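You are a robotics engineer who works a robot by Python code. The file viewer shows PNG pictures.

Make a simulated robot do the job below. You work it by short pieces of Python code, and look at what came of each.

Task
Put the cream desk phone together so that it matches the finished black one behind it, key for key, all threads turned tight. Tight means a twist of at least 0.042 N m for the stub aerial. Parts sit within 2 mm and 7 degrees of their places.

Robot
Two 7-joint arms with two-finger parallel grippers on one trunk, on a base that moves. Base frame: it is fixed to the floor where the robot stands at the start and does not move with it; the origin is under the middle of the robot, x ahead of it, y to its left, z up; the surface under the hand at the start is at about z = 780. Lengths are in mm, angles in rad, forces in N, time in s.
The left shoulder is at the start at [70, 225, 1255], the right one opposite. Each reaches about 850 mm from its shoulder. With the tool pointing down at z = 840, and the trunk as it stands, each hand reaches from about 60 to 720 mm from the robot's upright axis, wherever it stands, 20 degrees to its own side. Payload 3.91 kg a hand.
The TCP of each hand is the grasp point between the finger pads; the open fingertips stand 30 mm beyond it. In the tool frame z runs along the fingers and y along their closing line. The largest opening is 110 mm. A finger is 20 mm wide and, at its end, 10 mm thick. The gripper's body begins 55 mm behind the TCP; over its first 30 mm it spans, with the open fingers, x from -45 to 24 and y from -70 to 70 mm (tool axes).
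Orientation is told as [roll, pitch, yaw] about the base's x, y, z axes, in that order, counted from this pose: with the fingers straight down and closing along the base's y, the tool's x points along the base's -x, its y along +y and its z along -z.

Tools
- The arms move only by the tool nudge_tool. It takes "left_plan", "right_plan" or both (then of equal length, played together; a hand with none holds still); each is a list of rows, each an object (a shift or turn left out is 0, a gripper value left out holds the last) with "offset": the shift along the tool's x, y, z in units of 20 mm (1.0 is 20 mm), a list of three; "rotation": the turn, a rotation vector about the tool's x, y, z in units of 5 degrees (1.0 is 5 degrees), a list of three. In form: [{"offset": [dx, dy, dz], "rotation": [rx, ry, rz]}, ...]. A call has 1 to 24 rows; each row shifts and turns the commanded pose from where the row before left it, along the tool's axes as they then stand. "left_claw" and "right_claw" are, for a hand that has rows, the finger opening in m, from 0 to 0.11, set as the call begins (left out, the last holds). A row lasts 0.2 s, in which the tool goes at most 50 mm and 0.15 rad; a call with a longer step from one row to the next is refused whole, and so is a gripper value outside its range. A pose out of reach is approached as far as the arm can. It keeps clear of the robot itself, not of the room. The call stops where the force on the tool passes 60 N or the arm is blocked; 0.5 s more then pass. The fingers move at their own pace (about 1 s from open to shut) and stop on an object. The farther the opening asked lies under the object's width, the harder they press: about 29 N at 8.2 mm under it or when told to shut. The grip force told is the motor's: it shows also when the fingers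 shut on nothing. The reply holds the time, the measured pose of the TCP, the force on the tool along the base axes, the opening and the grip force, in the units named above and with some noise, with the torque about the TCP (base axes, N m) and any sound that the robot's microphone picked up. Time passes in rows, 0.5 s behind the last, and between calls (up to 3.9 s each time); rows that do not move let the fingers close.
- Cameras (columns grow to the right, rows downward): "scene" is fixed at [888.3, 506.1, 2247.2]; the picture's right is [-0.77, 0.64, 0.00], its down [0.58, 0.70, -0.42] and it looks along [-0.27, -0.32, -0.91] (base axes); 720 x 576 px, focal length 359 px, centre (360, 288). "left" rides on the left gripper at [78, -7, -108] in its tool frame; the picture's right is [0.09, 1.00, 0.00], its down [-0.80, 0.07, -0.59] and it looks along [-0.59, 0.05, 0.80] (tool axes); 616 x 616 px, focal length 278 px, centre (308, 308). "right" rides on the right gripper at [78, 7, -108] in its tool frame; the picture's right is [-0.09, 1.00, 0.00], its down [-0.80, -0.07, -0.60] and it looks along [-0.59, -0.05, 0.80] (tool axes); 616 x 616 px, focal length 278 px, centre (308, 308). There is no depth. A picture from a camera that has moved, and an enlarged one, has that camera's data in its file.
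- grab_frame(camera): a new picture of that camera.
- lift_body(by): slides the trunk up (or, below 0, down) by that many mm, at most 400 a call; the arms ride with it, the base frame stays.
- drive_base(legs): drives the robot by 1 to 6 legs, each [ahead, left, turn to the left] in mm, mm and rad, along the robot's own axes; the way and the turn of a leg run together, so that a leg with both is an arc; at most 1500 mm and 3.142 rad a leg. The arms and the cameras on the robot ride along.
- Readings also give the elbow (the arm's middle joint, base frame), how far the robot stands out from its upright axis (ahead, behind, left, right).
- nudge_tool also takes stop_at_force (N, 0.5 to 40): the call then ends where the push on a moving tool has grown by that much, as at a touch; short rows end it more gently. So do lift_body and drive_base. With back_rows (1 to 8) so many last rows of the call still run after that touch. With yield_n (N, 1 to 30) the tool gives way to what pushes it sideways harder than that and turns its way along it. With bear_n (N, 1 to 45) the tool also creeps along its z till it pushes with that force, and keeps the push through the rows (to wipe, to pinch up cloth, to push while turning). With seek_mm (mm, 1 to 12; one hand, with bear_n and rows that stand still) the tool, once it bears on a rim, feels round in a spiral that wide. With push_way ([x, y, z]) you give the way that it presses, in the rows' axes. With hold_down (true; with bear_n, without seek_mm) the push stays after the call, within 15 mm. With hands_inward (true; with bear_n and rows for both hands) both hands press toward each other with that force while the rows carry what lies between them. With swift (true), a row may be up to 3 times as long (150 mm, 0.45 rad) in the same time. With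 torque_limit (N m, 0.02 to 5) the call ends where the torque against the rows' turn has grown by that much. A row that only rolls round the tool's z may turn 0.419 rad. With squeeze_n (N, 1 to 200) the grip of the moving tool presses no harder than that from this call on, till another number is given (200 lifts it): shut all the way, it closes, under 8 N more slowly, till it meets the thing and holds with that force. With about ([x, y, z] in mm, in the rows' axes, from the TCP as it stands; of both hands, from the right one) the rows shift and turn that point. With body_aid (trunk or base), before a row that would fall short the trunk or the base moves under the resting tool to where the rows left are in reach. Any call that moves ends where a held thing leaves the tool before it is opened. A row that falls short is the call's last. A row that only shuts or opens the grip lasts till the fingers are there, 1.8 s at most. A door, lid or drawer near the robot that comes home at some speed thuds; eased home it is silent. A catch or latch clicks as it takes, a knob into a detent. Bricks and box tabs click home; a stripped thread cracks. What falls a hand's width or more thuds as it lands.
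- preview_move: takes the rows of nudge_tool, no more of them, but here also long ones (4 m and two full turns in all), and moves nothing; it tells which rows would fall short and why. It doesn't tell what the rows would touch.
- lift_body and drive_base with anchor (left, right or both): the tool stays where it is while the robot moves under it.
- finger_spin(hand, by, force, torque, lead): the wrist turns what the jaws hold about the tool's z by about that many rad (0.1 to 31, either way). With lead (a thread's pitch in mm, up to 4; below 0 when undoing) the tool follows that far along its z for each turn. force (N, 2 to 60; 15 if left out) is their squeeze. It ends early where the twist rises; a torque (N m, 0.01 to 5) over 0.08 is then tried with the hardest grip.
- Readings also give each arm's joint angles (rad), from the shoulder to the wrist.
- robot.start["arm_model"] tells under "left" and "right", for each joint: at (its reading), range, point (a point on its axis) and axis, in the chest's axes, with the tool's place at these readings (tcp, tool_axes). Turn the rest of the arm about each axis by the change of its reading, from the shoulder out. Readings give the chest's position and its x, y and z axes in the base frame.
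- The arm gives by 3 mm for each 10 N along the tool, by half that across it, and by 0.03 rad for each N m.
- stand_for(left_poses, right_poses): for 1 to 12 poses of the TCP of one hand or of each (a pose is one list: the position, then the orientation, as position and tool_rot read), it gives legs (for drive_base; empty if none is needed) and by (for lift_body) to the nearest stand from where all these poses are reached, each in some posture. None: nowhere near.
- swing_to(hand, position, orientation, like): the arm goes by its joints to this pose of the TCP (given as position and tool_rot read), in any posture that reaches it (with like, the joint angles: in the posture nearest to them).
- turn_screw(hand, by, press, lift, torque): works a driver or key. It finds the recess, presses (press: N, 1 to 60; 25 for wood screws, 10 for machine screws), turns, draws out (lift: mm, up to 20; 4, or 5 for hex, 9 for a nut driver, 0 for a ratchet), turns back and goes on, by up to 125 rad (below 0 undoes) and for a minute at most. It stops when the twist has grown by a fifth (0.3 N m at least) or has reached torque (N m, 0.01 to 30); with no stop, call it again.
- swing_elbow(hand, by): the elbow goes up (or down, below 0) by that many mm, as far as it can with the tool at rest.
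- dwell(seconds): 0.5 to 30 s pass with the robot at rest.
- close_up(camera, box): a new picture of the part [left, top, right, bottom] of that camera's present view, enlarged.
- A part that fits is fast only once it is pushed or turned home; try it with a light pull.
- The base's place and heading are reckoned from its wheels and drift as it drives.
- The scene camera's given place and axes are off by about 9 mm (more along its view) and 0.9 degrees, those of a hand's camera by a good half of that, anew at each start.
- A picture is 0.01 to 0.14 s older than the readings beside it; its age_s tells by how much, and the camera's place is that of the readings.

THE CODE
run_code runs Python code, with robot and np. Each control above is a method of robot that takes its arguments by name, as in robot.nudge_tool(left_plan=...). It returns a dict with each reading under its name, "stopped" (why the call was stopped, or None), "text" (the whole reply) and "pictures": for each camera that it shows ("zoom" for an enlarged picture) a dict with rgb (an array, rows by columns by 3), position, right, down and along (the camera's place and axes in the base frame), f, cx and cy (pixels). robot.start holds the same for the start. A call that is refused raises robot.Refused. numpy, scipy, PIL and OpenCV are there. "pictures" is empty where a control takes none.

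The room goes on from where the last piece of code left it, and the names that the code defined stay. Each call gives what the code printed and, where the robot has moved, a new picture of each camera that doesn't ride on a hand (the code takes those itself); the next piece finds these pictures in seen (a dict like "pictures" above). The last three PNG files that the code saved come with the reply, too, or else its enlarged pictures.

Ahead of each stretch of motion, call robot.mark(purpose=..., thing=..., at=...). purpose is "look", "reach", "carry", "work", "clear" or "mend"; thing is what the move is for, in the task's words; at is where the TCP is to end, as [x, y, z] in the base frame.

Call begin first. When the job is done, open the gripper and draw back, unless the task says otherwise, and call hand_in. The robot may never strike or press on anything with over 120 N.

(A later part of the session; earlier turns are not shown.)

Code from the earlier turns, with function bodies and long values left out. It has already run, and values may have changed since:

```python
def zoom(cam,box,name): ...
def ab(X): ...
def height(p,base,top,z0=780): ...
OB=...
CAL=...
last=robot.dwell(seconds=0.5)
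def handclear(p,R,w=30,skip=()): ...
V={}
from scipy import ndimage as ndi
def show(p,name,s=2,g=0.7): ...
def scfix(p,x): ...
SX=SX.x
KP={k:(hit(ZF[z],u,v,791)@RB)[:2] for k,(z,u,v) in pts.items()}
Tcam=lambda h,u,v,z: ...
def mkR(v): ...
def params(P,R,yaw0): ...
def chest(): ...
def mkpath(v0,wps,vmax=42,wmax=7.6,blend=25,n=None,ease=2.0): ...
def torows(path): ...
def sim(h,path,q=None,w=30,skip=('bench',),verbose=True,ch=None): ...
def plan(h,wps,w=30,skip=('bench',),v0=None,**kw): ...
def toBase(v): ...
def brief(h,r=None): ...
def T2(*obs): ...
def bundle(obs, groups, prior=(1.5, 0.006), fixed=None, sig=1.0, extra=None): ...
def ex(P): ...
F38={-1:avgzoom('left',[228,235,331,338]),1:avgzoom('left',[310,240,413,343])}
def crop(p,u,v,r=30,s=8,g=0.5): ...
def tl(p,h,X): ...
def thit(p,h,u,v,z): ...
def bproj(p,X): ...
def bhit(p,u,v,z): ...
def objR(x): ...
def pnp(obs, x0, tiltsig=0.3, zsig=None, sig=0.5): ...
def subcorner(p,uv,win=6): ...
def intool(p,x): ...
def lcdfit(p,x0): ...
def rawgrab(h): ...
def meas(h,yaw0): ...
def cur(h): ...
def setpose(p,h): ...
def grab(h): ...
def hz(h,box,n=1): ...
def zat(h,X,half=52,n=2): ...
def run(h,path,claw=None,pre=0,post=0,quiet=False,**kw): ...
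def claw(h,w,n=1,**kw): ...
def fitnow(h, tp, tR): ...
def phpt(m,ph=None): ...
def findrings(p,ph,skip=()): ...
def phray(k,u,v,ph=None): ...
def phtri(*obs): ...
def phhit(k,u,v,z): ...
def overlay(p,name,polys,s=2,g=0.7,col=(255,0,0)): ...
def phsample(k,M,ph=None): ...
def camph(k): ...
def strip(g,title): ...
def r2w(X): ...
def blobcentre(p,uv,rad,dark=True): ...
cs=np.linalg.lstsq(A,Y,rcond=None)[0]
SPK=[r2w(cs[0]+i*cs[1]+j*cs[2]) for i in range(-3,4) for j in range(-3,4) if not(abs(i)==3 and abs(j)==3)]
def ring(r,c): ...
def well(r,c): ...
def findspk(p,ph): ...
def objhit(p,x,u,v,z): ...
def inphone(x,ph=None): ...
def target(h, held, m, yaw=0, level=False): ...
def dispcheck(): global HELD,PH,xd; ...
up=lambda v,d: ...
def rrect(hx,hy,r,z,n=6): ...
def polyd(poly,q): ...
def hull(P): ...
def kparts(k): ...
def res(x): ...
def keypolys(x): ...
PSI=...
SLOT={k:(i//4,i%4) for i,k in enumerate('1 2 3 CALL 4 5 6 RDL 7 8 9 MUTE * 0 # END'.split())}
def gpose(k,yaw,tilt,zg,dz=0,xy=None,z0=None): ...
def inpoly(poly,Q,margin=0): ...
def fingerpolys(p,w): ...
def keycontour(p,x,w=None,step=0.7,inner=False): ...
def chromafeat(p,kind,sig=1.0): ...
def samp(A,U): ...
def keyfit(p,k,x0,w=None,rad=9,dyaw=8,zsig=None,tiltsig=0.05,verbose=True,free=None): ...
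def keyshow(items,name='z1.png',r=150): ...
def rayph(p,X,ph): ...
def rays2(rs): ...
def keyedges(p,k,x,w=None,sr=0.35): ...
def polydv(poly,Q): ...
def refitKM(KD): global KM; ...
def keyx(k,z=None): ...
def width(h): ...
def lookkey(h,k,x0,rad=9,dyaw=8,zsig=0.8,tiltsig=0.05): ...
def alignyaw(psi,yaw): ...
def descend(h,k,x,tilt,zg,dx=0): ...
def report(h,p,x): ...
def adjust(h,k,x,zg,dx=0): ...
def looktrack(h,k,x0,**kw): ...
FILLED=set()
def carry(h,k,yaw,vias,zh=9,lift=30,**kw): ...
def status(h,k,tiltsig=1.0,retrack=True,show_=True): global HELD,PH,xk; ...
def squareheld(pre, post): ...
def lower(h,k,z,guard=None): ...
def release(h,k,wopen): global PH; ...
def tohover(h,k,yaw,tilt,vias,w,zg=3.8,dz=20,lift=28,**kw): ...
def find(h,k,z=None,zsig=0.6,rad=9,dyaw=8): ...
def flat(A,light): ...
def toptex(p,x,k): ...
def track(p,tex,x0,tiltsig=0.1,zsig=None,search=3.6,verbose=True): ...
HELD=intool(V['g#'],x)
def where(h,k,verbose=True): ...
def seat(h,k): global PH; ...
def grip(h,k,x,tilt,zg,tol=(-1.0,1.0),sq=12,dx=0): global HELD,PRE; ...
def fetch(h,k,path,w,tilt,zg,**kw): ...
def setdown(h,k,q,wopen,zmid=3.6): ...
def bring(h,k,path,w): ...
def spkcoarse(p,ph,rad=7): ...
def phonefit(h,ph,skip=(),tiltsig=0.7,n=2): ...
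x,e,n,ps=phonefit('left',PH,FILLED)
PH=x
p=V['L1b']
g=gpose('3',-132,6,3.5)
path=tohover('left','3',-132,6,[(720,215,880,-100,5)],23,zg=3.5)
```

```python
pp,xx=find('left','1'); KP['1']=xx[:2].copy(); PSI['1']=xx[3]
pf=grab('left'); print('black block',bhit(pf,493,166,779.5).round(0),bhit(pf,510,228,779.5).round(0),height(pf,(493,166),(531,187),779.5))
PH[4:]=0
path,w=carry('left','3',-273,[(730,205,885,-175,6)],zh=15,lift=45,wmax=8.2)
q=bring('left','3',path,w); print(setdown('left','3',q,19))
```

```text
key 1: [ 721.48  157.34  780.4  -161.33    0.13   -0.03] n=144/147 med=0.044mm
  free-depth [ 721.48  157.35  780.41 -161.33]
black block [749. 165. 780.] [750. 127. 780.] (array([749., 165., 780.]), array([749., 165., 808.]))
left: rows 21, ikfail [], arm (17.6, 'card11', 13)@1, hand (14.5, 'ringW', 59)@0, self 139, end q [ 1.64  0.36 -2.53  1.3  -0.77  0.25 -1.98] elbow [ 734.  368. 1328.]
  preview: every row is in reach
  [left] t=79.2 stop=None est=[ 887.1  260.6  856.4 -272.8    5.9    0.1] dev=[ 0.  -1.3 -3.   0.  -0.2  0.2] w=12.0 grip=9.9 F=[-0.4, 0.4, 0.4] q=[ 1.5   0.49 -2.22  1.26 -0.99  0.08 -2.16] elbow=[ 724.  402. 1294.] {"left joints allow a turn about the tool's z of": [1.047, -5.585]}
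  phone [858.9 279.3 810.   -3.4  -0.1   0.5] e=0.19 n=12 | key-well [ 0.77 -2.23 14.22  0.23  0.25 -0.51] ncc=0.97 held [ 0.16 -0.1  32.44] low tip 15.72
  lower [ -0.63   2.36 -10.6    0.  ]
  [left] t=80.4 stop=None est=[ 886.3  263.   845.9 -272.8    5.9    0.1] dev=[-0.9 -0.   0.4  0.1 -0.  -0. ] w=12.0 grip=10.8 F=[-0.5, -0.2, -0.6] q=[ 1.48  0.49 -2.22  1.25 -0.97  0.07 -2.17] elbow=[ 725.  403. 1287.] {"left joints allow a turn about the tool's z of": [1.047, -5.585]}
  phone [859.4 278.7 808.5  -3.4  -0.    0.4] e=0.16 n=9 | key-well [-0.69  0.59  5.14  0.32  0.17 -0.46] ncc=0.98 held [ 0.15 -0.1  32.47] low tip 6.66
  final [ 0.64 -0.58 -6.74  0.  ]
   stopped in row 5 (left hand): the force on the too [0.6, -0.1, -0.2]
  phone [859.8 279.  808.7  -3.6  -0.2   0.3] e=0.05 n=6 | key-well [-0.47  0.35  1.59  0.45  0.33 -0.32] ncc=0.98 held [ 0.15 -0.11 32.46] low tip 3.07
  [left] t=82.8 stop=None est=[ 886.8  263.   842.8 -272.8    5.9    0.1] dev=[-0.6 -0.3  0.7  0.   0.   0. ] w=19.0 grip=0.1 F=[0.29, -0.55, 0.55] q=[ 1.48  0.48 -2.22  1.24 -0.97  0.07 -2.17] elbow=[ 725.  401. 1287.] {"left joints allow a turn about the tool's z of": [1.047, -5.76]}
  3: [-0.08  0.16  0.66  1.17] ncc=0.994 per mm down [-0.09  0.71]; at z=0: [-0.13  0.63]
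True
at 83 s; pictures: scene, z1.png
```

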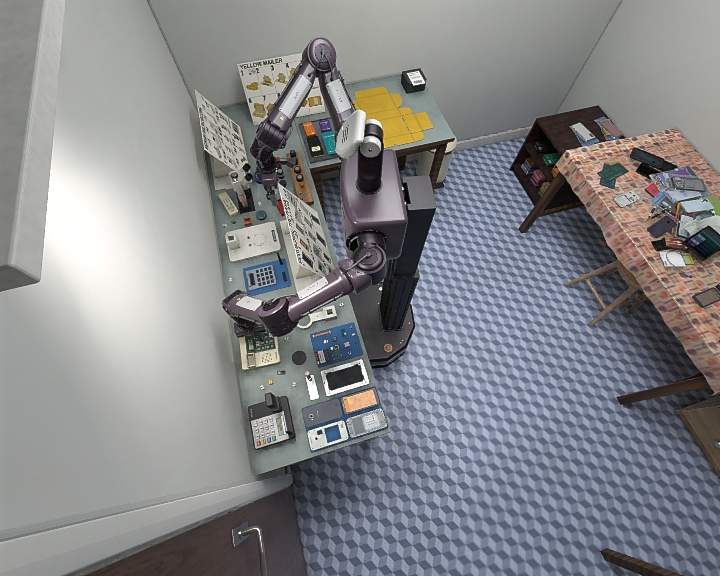

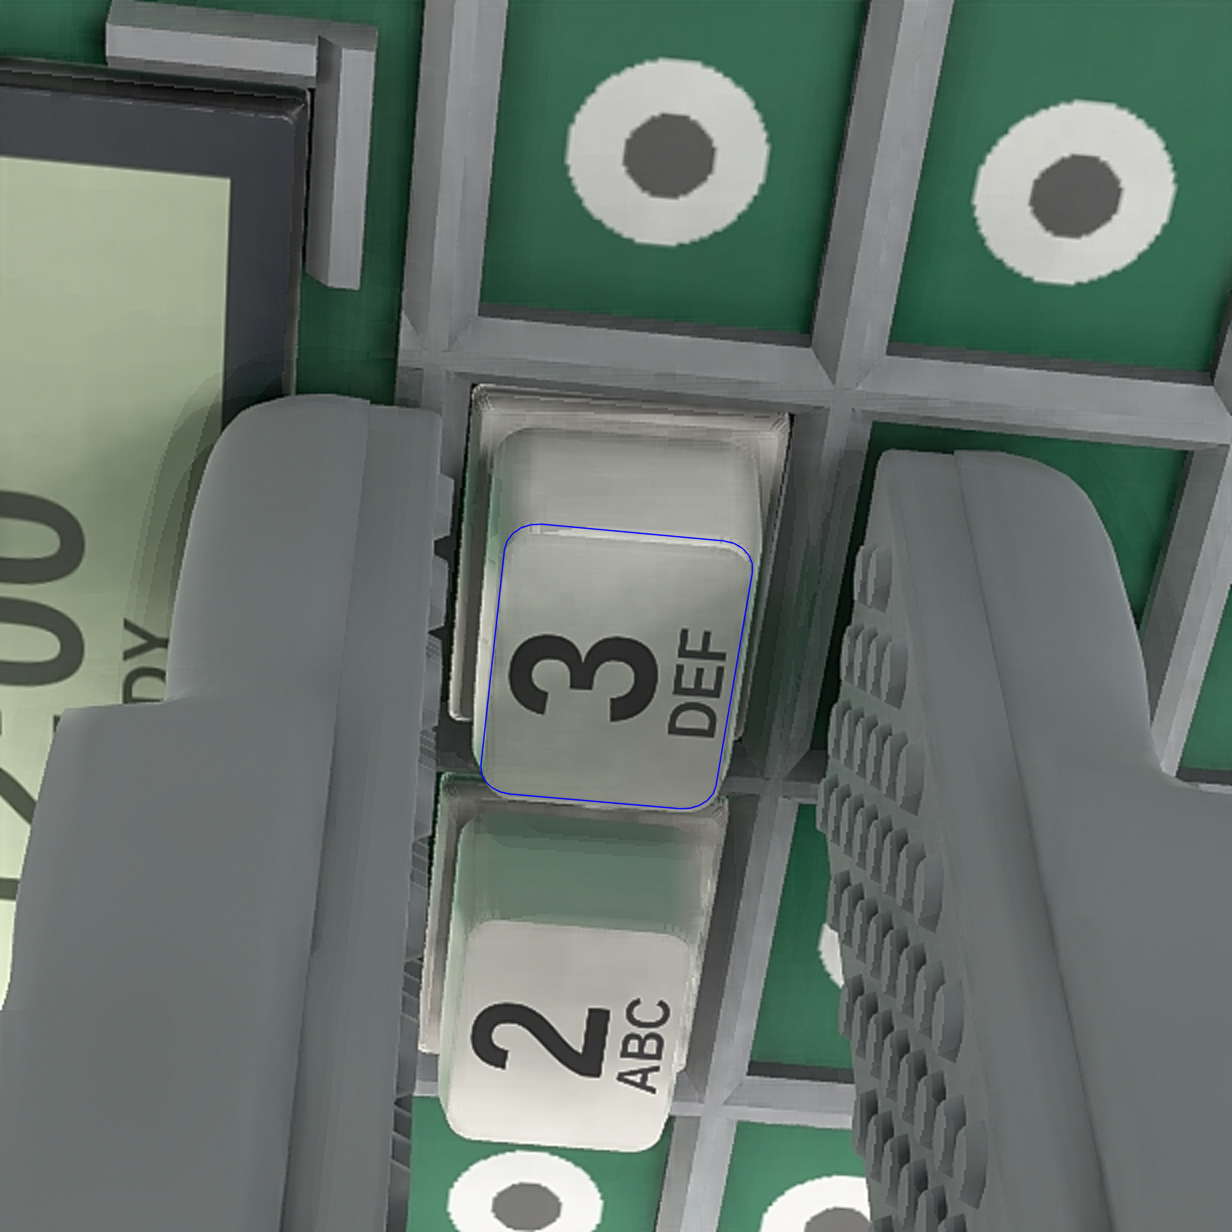

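```python
def thitx(p,h,u,v,x=10):
    d=CAL[h]['R'].T@np.array([(u-p['cx'])/p['f'],(v-p['cy'])/p['f'],1]); o=CAL[h]['c']; return o+d*(x-o[0])/d[0]
for u,v in[(250,83),(215,87),(197,98),(187,120),(170,180),(160,230),(130,237),(99,240),(85,275),(60,365),(40,410),(5,490)]:
    X=thitx(F38[-1],'left',u,v); print('thick %.1f above tip %.1f'%(-X[1]-19,30-X[2]),end='; ')
SEAT={}
for k in('3','2','#','END'): SEAT[k]=where('left',k)
```

```text
thick 6.3 above tip -0.1; thick 9.3 above tip 1.3; thick 10.6 above tip 3.8; thick 10.9 above tip 8.2; thick 10.8 above tip 19.0; thick 10.4 above tip 27.0; thick 12.5 above tip 28.4; thick 14.7 above tip 29.2; thick 14.8 above tip 34.3; thick 14.3 above tip 46.0; thick 14.6 above tip 51.2; thick 15.0 above tip 59.7;   3: [-0.07  0.15  0.67  1.17] ncc=0.994 per mm down [-0.09  0.71]; at z=0: [-0.13  0.63]
  2: [-0.21  0.31  0.59  0.14] ncc=0.994 per mm down [-0.09  0.9 ]; at z=0: [-0.26  0.84]
  #: [-0.02  0.63  0.16  0.13] ncc=0.997 per mm down [-0.54  0.71]; at z=0: [-0.11  0.74]
  END: [-0.98  1.2  -1.55  0.51] ncc=0.997 per mm down [-0.54  0.53]; at z=0: [-0.15  0.37]
at 83 s; pictures: 542_zoom.png, 543_zoom.png, 544_zoom.png
```

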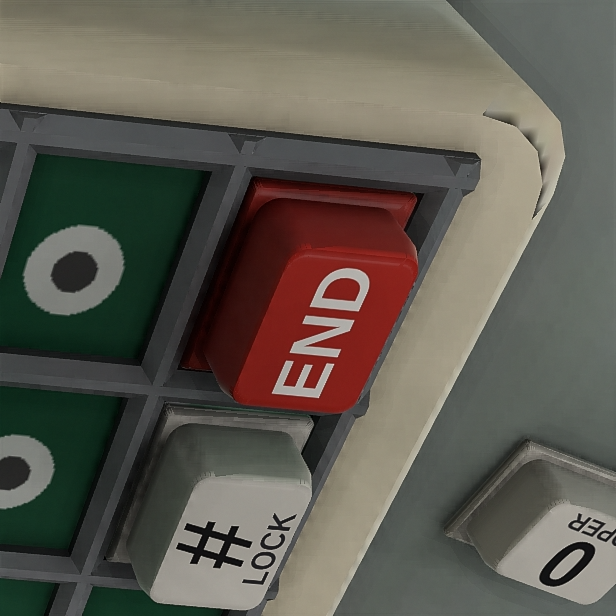

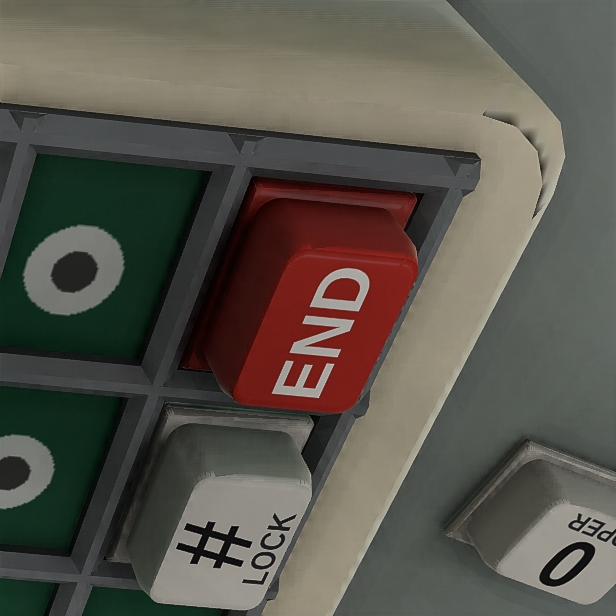

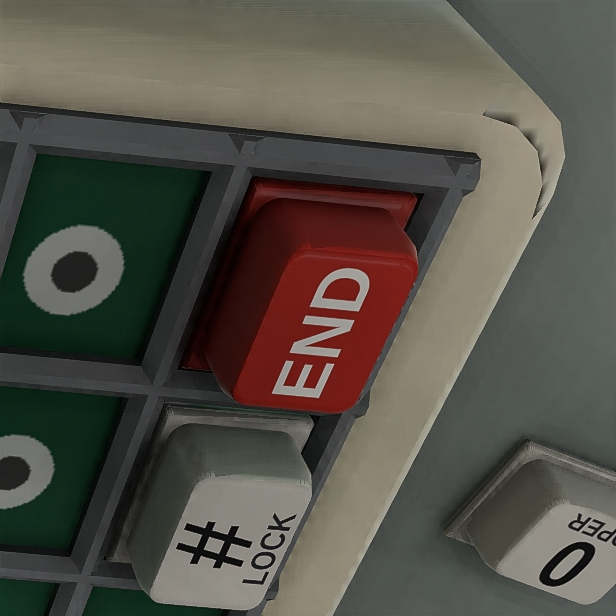

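```python
def handpts(w=30):
    pts=[];rad=[]
    for y in np.linspace(-53,53,7):
        for x in(-18,18):
            for z in(-61,-80,-100): pts.append([x,y,z]);rad.append(7)
    for y in(-12,12):
        for z in(-62,-80,-100): pts.append([-39,y,z]);rad.append(7)
    for z in(-125,-150): pts.append([0,0,z]); rad.append(47)
    pts+= [[88,0,-120],[60,0,-125]]; rad+=[22,14]
    for s in(-1,1):
        for z in(-48,-34,-20,-5): 
            for x in(-4,4): pts.append([x,s*(w/2+7.5),z]); rad.append(7.5)
        for z in(8,17,26):
            for x in(-6,6): pts.append([x,s*(w/2+6),z]); rad.append(5)
    return np.array(pts,float),np.array(rad,float)
OB['blockB']=(749,790,126,166,808); OB['cream']=(812,963,222,392,809)
g=gpose('1',-251.3,0,4); print(handclear(g[:3],mkR(g),21,('bench',)))
path=tohover('left','1',-251.3,0,[],21,zg=4,dz=30,lift=32)
print(fetch('left','1',path,21,0,4.0))
```

```text
(5.0, 'blockB', 61)
left: rows 8, ikfail [], arm (34.9, 'card11', 13)@8, hand (2.3, 'cream', 65)@0, self 178, end q [ 1.37  0.48 -2.07  1.72 -1.   -0.26 -1.41] elbow [ 720.  401. 1259.]
  preview: every row is in reach
  [left] t=84.7 stop=None est=[ 720.8  156.5  842.7 -251.4    0.1   -0.2] dev=[-1.1 -1.3 -1.2 -0.1  0.1 -0.4] w=21.0 grip=0.1 F=[-0.3, 0.1, 0.9] q=[ 1.36  0.49 -2.06  1.74 -1.01 -0.29 -1.4 ] elbow=[ 719.  403. 1259.] {"left joints allow a turn about the tool's z of": [1.745, -4.712]}
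  key 1: [ 720.69  157.84  781.11 -160.97   -0.     -0.01] n=131/141 med=0.035mm
  free-depth [ 720.69  157.83  781.13 -160.98]
  clear (5.8, 'blockB', 61)
  [left] t=86.1 stop=None est=[ 720.4  157.9  815.1 -251.     0.     0. ] dev=[-2.2  0.7 -0.3 -0.1  0.   0.1] w=21.0 grip=0.1 F=[-0.9, -0.8, -0.6] q=[ 1.31  0.48 -2.08  1.67 -0.96 -0.3  -1.45] elbow=[ 718.  399. 1242.] {"left joints allow a turn about the tool's z of": [1.745, -4.887]}
  track: [ 721.71  156.85  780.   -160.97    0.03   -0.01] ncc=0.997
  tips off key: along 1.49 across 0.94; low corner 5.07 above key foot; yaw err -0.0
  adjust [ 1.36 -1.11 -1.07]
  [left] t=86.7 stop=None est=[ 721.5  156.8  814.  -251.     0.     0. ] dev=[-1.4 -0.5 -0.  -0.1  0.   0.1] w=21.0 grip=0.2 F=[-0.3, 0.4, 0.4] q=[ 1.3   0.47 -2.08  1.66 -0.96 -0.29 -1.45] elbow=[ 717.  397. 1245.] {"left joints allow a turn about the tool's z of": [1.745, -4.887]}
  track: [ 721.99  157.43  779.9  -160.98    0.05   -0.02] ncc=0.997
  tips off key: along -0.47 across 0.68; low corner 4.09 above key foot; yaw err -0.0
  [left] t=87.8 stop=None est=[ 721.6  156.7  814.1 -251.     0.     0. ] dev=[ 0.5 -0.4  0.8 -0.1  0.2  0.2] w=11.8 grip=11.5 F=[-0.04, 0.3, 0.01] q=[ 1.31  0.46 -2.08  1.66 -0.96 -0.29 -1.45] elbow=[ 716.  395. 1239.] {"left joints allow a turn about the tool's z of": [1.745, -4.887]}
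  track: [ 721.25  157.88  780.16 -161.15    0.02   -0.06] ncc=0.988
  pre [-0.47 -0.68 34.09] held [-1.18 -0.09 33.95]
True
at 88 s; pictures: scene, z1.png
```

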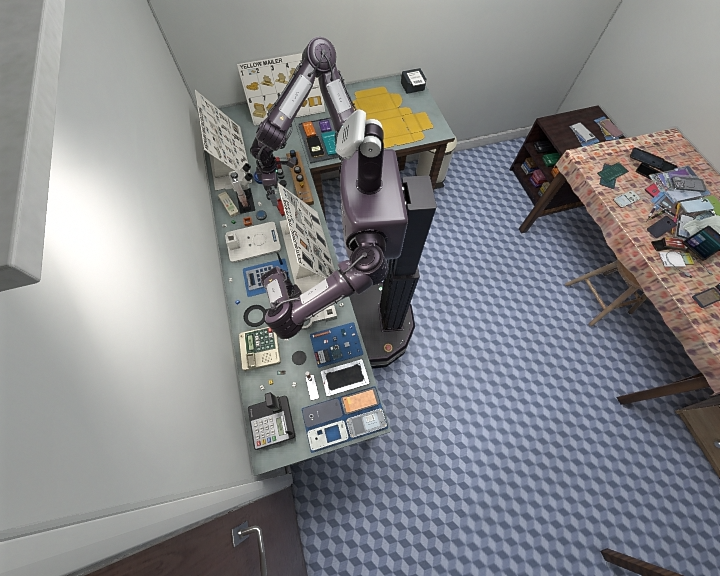

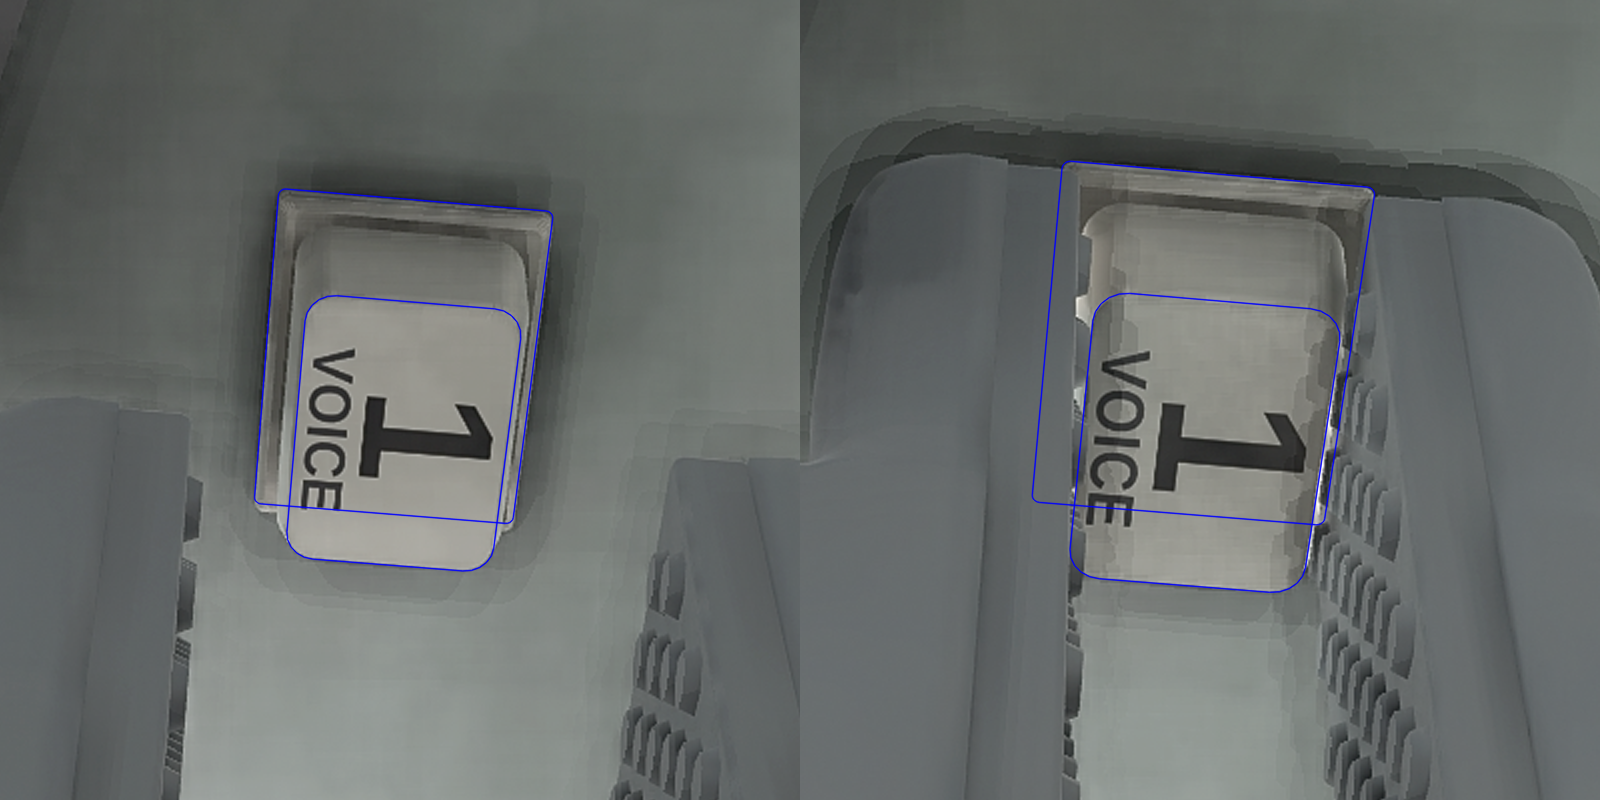

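```python
PH[4:]=0
path,w=carry('left','1',-93,[(745,190,882,-215,0),(835,280,885,-130,0)],zh=15,lift=45,wmax=8.4)
q=bring('left','1',path,w); print(setdown('left','1',q,19))
```

```text
left: rows 23, ikfail [], arm (33.9, 'wall', 15)@23, hand (6.8, 'blockB', 61)@0, self 172, end q [ 1.21  0.75 -1.66  1.21 -1.16 -0.13  0.59] elbow [ 686.  474. 1238.]
  preview: every row is in reach
  [left] t=93.5 stop=None est=[890.4 314.2 858.1 -93.3   0.   -0. ] dev=[-1.4  2.6  1.5  0.1 -0.  -0. ] w=11.8 grip=11.2 F=[0.7, -1.1, -1.0] q=[ 1.22  0.78 -1.67  1.26 -1.16 -0.14  0.61] elbow=[ 682.  481. 1241.] {"left joints allow a turn about the tool's z of": [4.014, -2.618]}
  phone [859.9 278.8 808.4  -3.3  -0.1  -0.2] e=0.24 n=51 | key-well [-0.16  1.79 16.37 -0.09  0.18  0.16] ncc=0.99 held [-0.87 -0.14 33.44] low tip 19.78
  lower [  0.07  -1.84 -12.76   0.  ]
  [left] t=94.8 stop=None est=[890.6 312.5 845.4 -93.3   0.   -0. ] dev=[ 1.   0.7  0.6  0.  -0.1  0. ] w=11.8 grip=11.0 F=[-0.1, 0.3, -0.6] q=[ 1.2   0.74 -1.69  1.21 -1.12 -0.13  0.59] elbow=[ 685.  472. 1238.] {"left joints allow a turn about the tool's z of": [4.014, -2.618]}
  phone [859.  279.9 808.9  -3.3  -0.1  -0.1] e=0.26 n=50 | key-well [ 1.11 -0.89  3.21 -0.1   0.15  0.13] ncc=0.99 held [-0.82 -0.15 33.36] low tip 6.55
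  final [-1.06  0.94 -4.81  0.  ]
   stopped in row 5 (left hand): the force on the too [0.4, 0.2, -0.6]
  phone [859.  280.5 809.8  -3.3  -0.   -0.1] e=0.26 n=50 | key-well [-0.27  0.17  1.35 -0.03  0.17  0.16] ncc=0.99 held [-0.77 -0.15 33.26] low tip 4.59
  [left] t=97.0 stop=None est=[889.4 314.  844.4 -93.3  -0.   -0.1] dev=[ 0.1 -0.4  0.1 -0.   0.  -0.1] w=19.0 grip=0.0 F=[-0.28, 0.02, 0.03] q=[ 1.19  0.74 -1.69  1.21 -1.12 -0.13  0.59] elbow=[ 687.  470. 1234.] {"left joints allow a turn about the tool's z of": [4.014, -2.618]}
  1: [-0.09  0.14  1.27 -0.  ] ncc=0.997 per mm down [ 0.08 -0.58]; at z=0: [ 0.01 -0.6 ]
True
at 97 s; pictures: scene, z1.png
```

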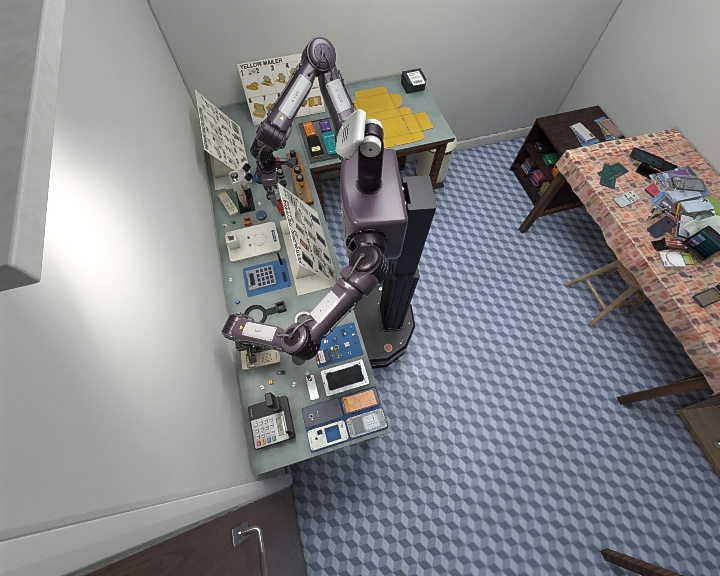

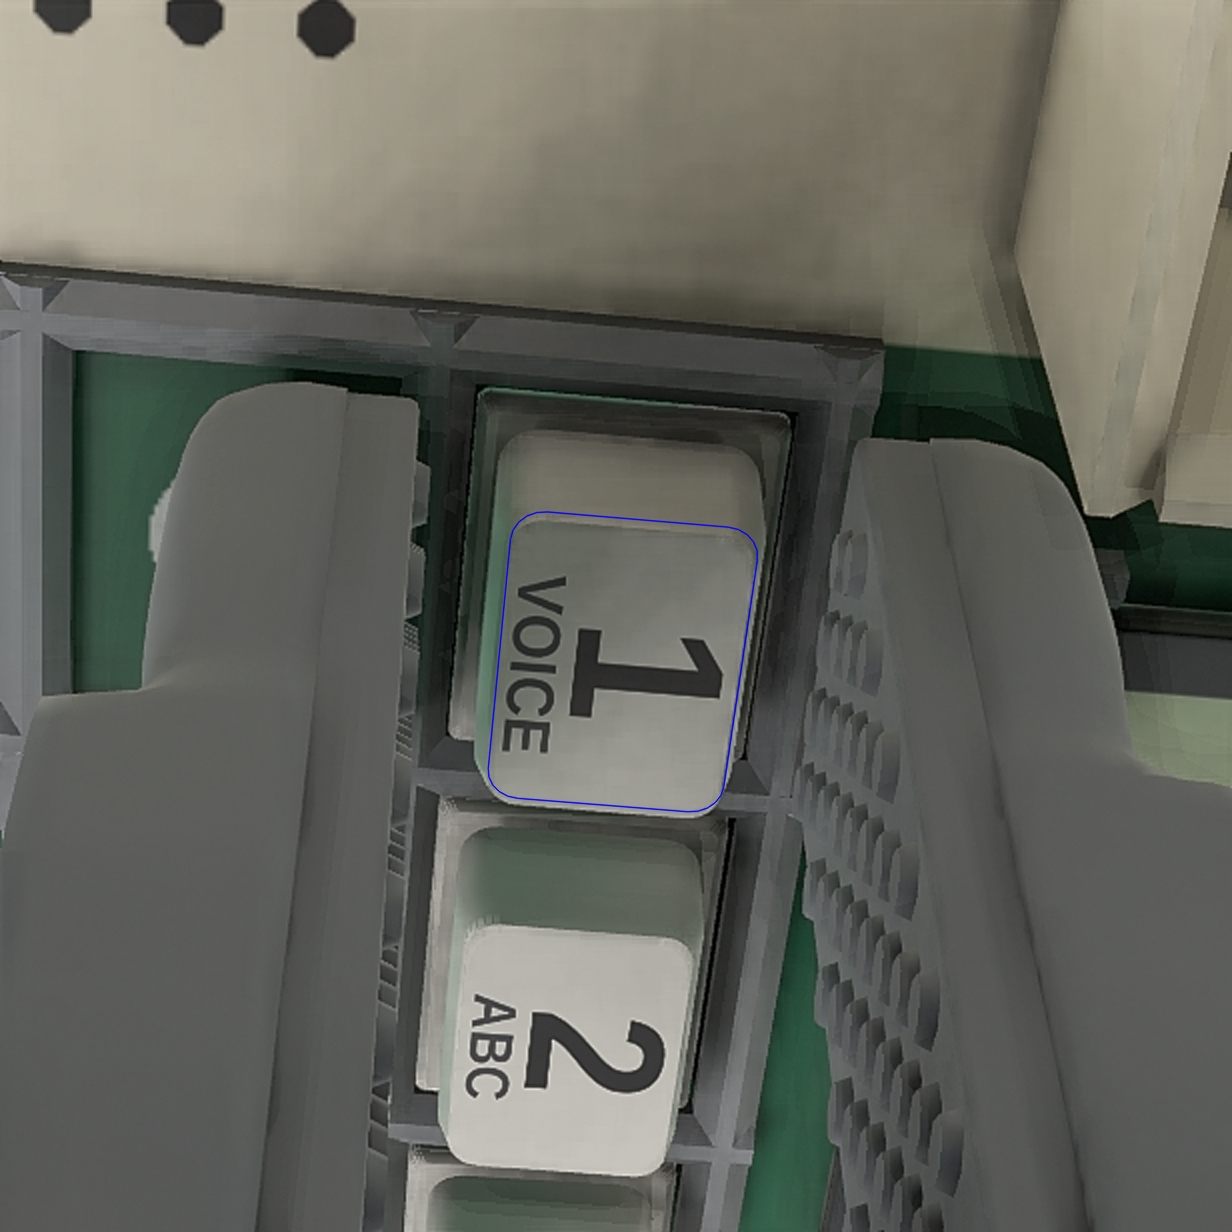

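```python
ZT=779.8
path=tohover('left','4',PSI['4'],0,[(600,230,885,-84,0)],26,zg=4,dz=22,lift=32)
print(fetch('left','4',path,26,0,3.8))
```

```text
left: rows 13, ikfail [], arm (35.6, 'wall', 15)@1, hand (4.4, 'cream', 78)@0, self -11, end q [ 0.83  0.7  -1.88  2.16 -1.17 -0.91  1.71] elbow [ 642.  472. 1157.]
  preview: every row is in reach
  [left] t=100.0 stop=None est=[509.8 207.6 834.8 -81.2  -0.   -0. ] dev=[-0.1 -1.1 -1.7  0.  -0.  -0. ] w=26.2 grip=0.1 F=[0.1, 0.2, 0.5] q=[ 0.83  0.7  -1.89  2.17 -1.17 -0.92  1.72] elbow=[ 642.  470. 1156.] {"left joints allow a turn about the tool's z of": [5.061, -5.236]}
  key 4: [511.38 208.98 780.21 -81.31  -0.03   0.  ] n=142/142 med=0.054mm
  free-depth [511.37 209.   780.24 -81.32]
  clear (15.0, 'blockW', 72)
  [left] t=101.7 stop=None est=[511.4 208.9 814.1 -81.3   0.   -0. ] dev=[ 0.3 -0.3  0.7  0.1  0.1 -0. ] w=26.2 grip=0.0 F=[-0.4, -0.9, -0.5] q=[ 0.81  0.7  -1.92  2.11 -1.05 -0.92  1.6 ] elbow=[ 638.  474. 1153.] {"left joints allow a turn about the tool's z of": [5.061, -5.061]}
  track: [510.5  208.93 779.38 -81.32  -0.02   0.03] ncc=0.998
  tips off key: along 0.14 across 0.91; low corner 4.72 above key foot; yaw err 0.0
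  [left] t=102.9 stop=None est=[511.4 208.9 814.2 -81.3  -0.   -0. ] dev=[-0.1  0.   0.9  0.1 -0.1 -0.1] w=15.8 grip=10.6 F=[0.03, 0.15, -0.36] q=[ 0.81  0.7  -1.92  2.1  -1.05 -0.91  1.6 ] elbow=[ 638.  472. 1155.] {"left joints allow a turn about the tool's z of": [5.061, -5.061]}
  track: [511.27 208.57 779.63 -81.17  -0.03   0.04] ncc=0.996
  pre [ 0.14 -0.91 34.72] held [-0.34 -0.17 34.6 ]
True
at 103 s; pictures: scene, z1.png
```

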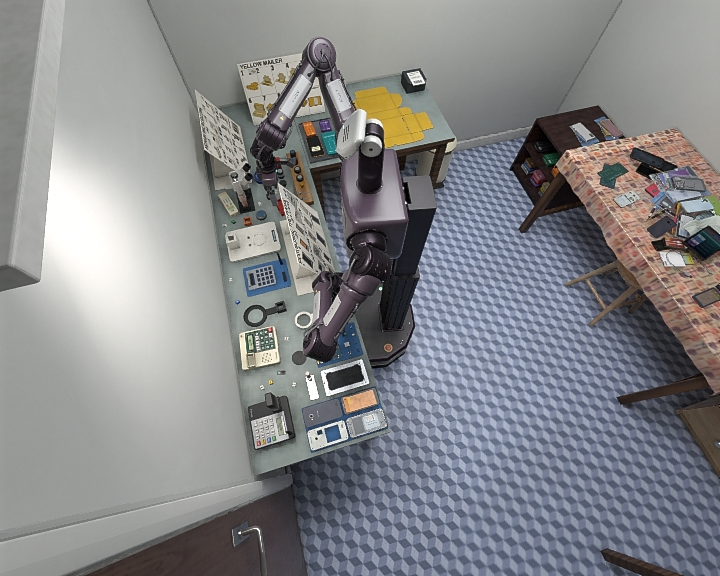

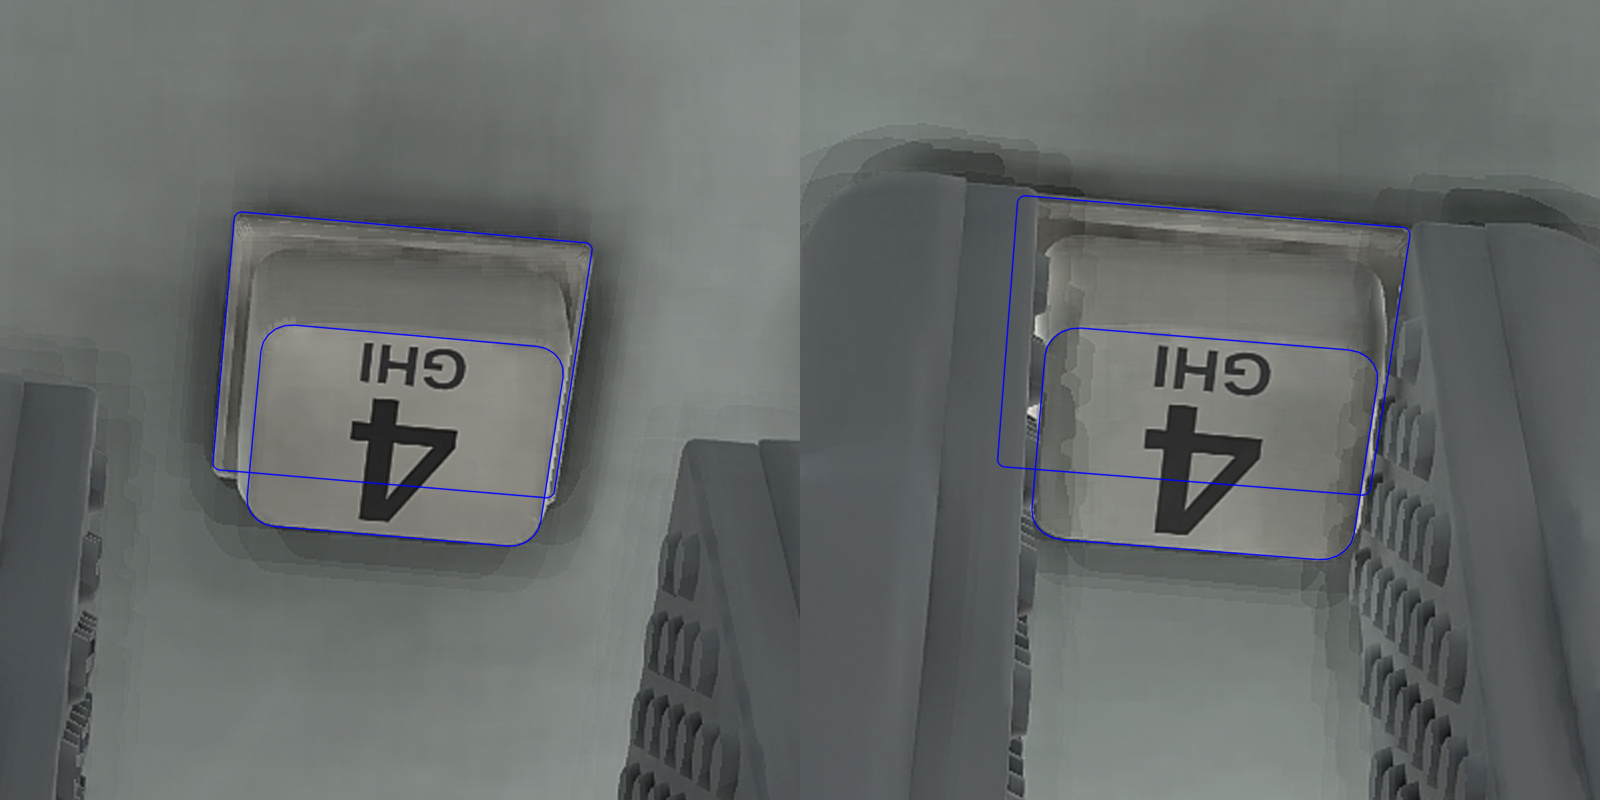

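```python
PH[4:]=0
path,w=carry('left','4',-3,[(590,235,890,-68,0)],zh=15,lift=48)
q=bring('left','4',path,w); print(setdown('left','4',q,22,zmid=4.0))
```

```text
left: rows 15, ikfail [], arm (50.4, 'wall', 15)@15, hand (19.2, 'cream', 64)@15, self -10, end q [ 1.09  0.8  -1.49  1.3  -1.22 -0.24  2.15] elbow [ 668.  491. 1223.]
  preview: every row is in reach
  [left] t=106.4 stop=None est=[871.  314.5 860.   -3.5   0.    0.1] dev=[ 1.6 -0.3  1.3 -0.2  0.1  0.2] w=15.8 grip=12.1 F=[0.2, 0.0, -0.6] q=[ 1.13  0.82 -1.56  1.33 -1.19 -0.22  2.17] elbow=[ 669.  492. 1232.] {"left joints allow a turn about the tool's z of": [5.585, -0.873]}
  phone [857.9 278.7 810.   -3.3  -0.    0. ] e=0.27 n=54 | key-well [ 1.51  2.01 15.95 -0.14 -0.05  0.16] ncc=1.00 held [ 0.03 -0.2  33.99] low tip 19.93
  lower [ -1.62  -1.92 -11.95   0.  ]
  [left] t=107.7 stop=None est=[869.5 312.7 847.9  -3.5   0.    0.1] dev=[ 0.6  0.6 -1.1 -0.1 -0.   0.1] w=15.8 grip=12.0 F=[0.1, 0.3, 0.0] q=[ 1.11  0.8  -1.56  1.31 -1.17 -0.22  2.16] elbow=[ 671.  491. 1227.] {"left joints allow a turn about the tool's z of": [5.585, -0.873]}
  phone [858.1 278.6 809.5  -3.2  -0.    0.1] e=0.29 n=53 | key-well [-0.08  0.22  4.34 -0.22 -0.04  0.09] ncc=1.00 held [ 0.02 -0.19 34.  ] low tip 8.34
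  final [ 0.07 -0.21 -5.94  0.  ]
   stopped in row 4 (left hand): the force on the too [-0.4, -0.3, 0.1]
  phone [859.1 279.5 809.8  -3.3  -0.    0.1] e=0.29 n=53 | key-well [-1.18  0.03  2.32 -0.18 -0.01  0.11] ncc=1.00 held [ 0.03 -0.19 33.99] low tip 6.30
not released
False
at 109 s; pictures: scene, z1.png
```

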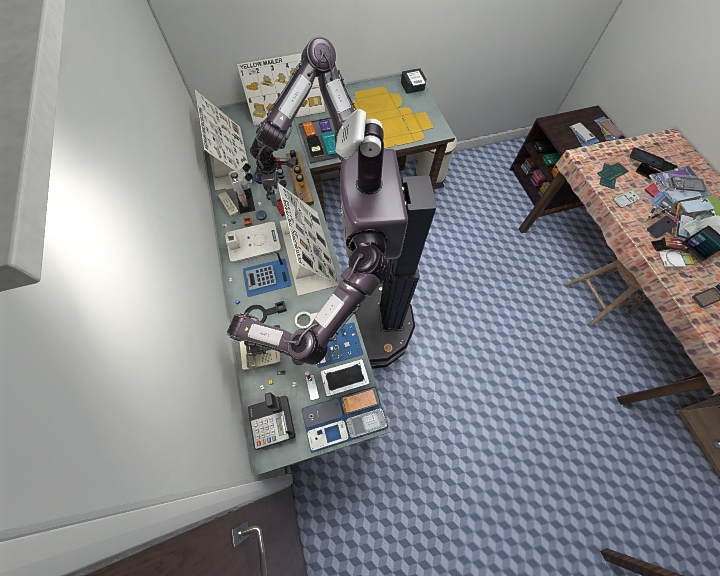

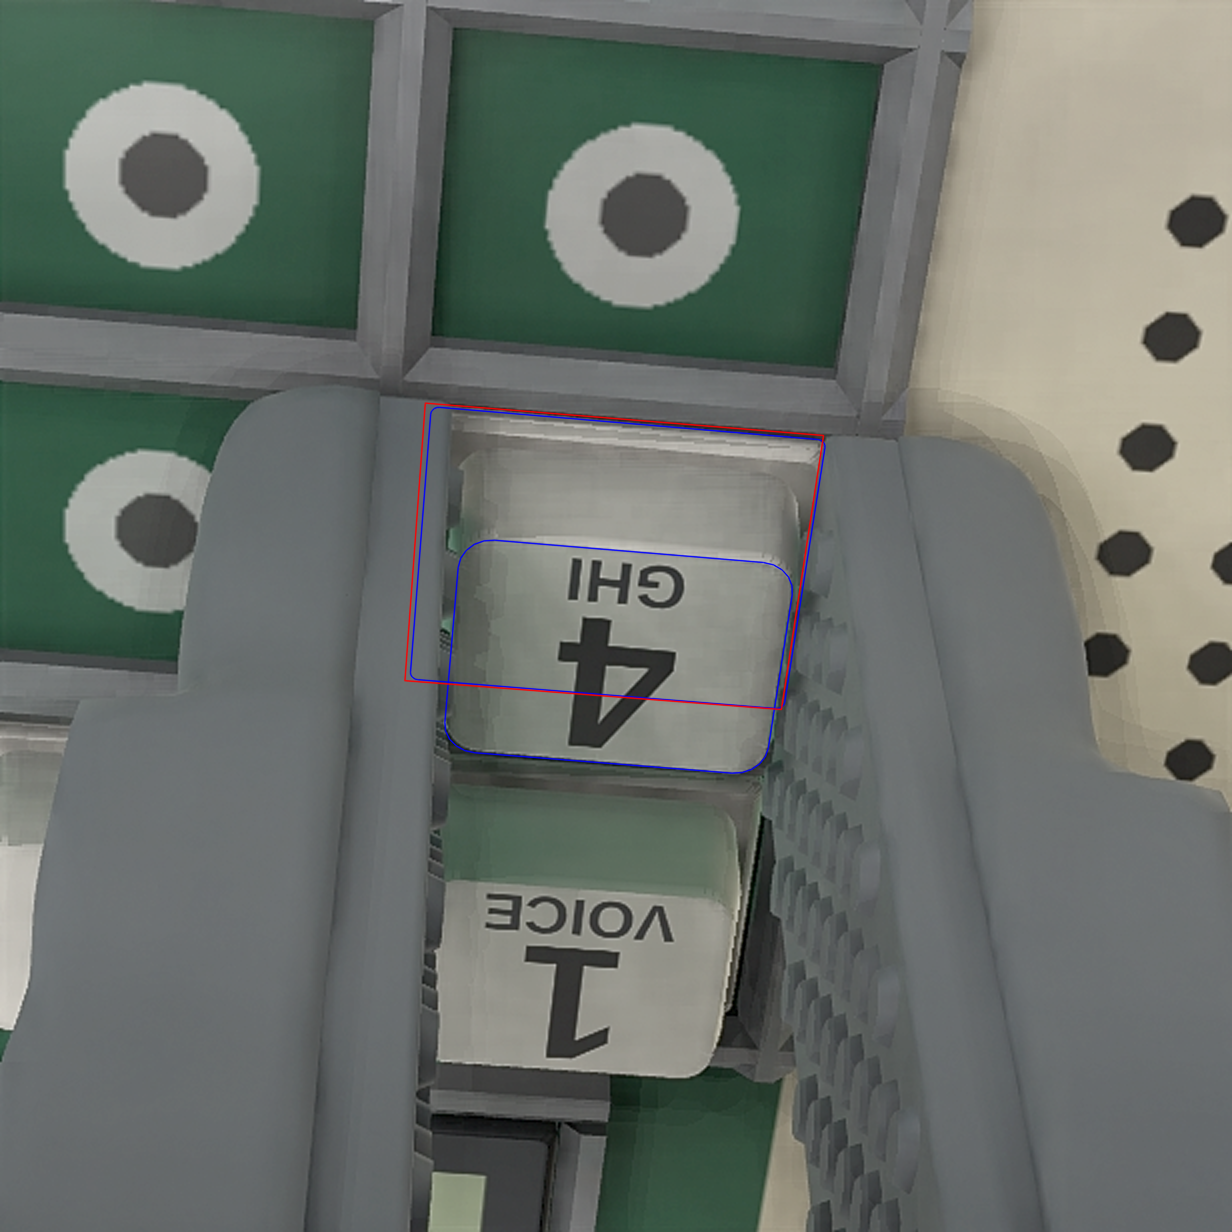

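```python
def finish(h,k,wopen,tries=2,zmax=2.0):
    for i in range(tries):
        w=target(h,HELD,well(*SLOT[k])+[0,0,0.3]); v=cur(h); w[3]=v[3]; print('  finish',(w-v)[:3].round(2))
        r=run(h,np.vstack([v,np.r_[w[:2],v[2]-0.2,w[3:]],w]),post=2,quiet=True); print('  F',r.get(h+'_mean force')); q=status(h,k,tiltsig=0.05)
        if np.abs(q[:2]).max()<0.9 and q[2]<zmax: release(h,k,wopen); return True
    return False
print(finish('left','4',22))
```

```text
finish [ 1.18 -0.1  -2.01]
  F [0.81, 1.03, 1.2]
  phone [859.3 279.8 808.9  -3.4   0.1   0.1] e=0.30 n=54 | key-well [-0.29 -0.49  1.44 -0.14 -0.21  0.19] ncc=1.00 held [ 0.05 -0.18 33.95] low tip 5.36
  [left] t=112.3 stop=None est=[870.4 313.  844.5  -3.5   0.1   0.1] dev=[-0.3 -0.5  1.2  0.1  0.  -0.2] w=21.9 grip=0.1 F=[0.82, 0.17, 0.23] q=[ 1.1   0.8  -1.56  1.3  -1.16 -0.22  2.16] elbow=[ 673.  490. 1223.] {"left joints allow a turn about the tool's z of": [5.585, -0.873]}
  4: [0.36 0.27 0.23 0.04] ncc=0.998 per mm down [0.57 0.08]; at z=0: [0.49 0.29]
True
at 112 s; pictures: scene, z1.png
```

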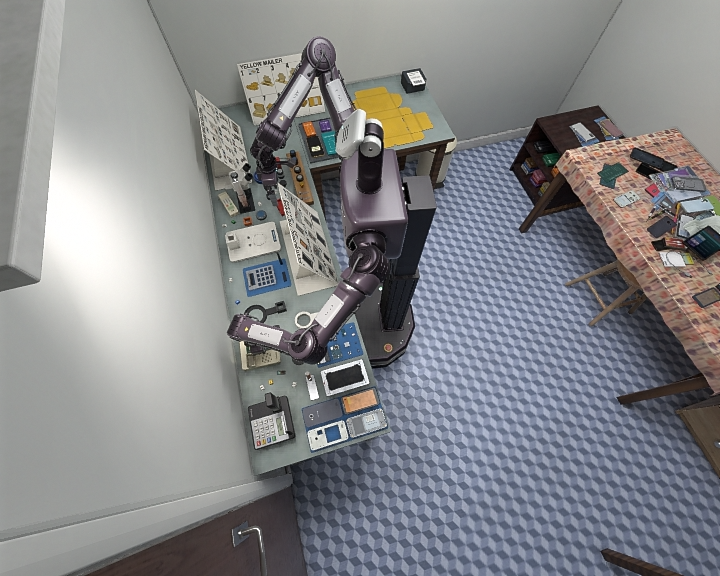

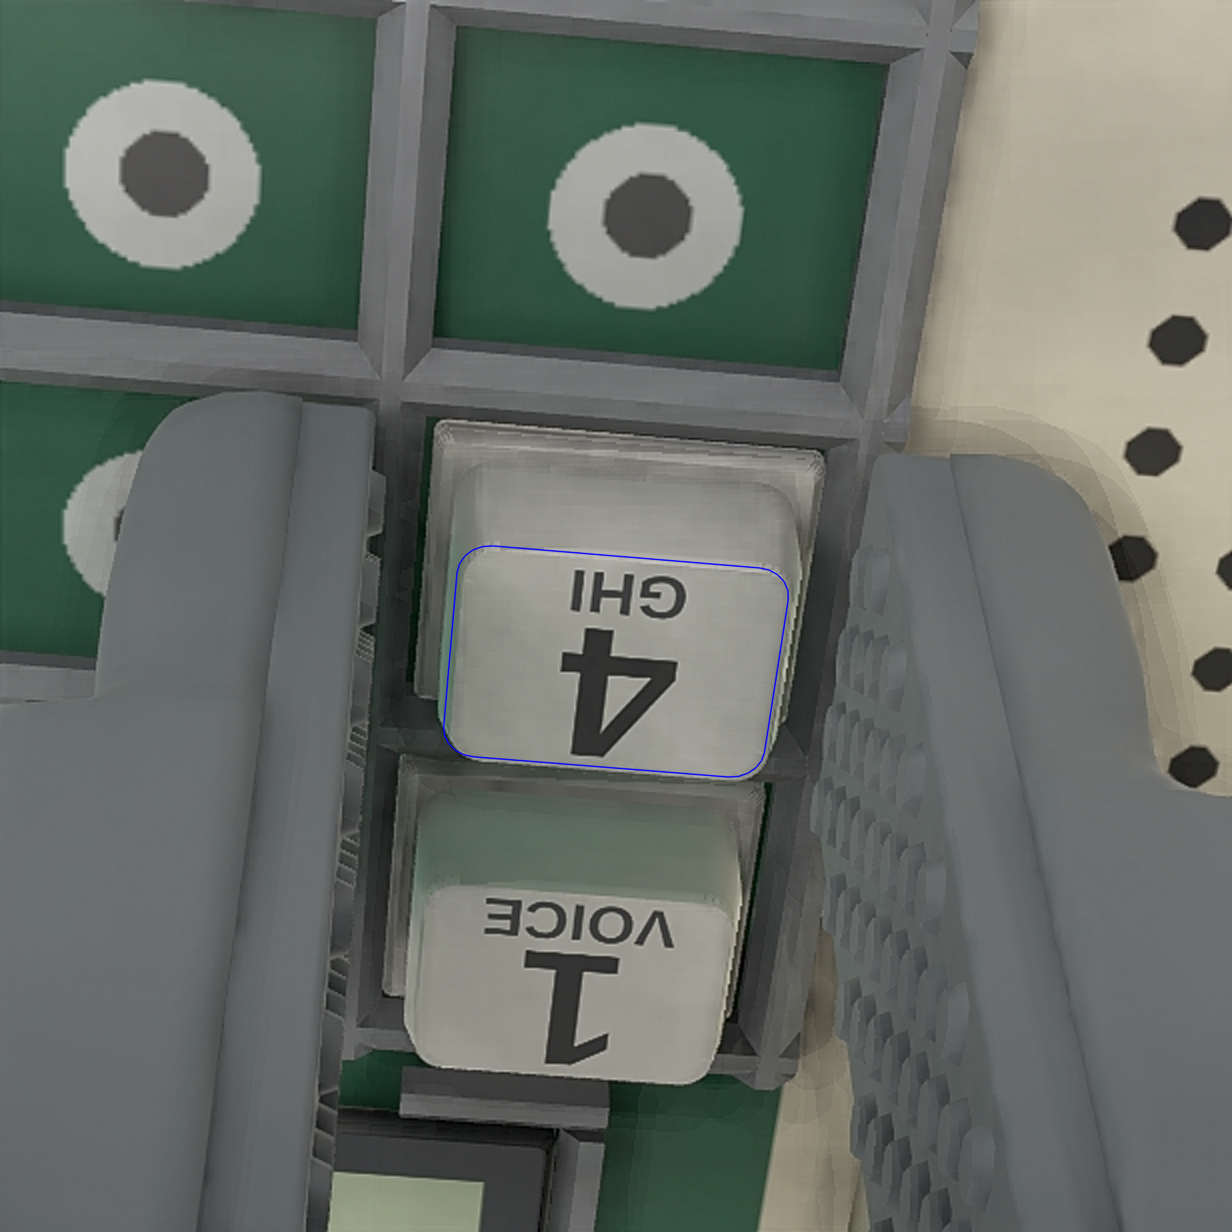

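```python
S1=scfix(zoom('scene',[320,150,470,370],'z1.png'),SX)
V['R3a']=hz('right',[40,200,260,420],3); show(V['R3a'],'z2.png')
S2=scfix(zoom('scene',[212,160,287,220],'z3.png'),SX)
print(last['robot x, y, heading'],ab(np.r_[last['robot x, y, heading'][:2],0]),last['chest position'])
print('edge',[bhit(V['h#'],u/2,v/2,779.8).round(0) for u,v in[(300,1000)]])
```

```text
[345.3, -1.1, -0.58] [321. 126.   0.] [350.2, -7.6, 1325.7]
edge [array([466., 255., 780.])]
at 112 s; pictures: z1.png, z2.png, z3.png
```

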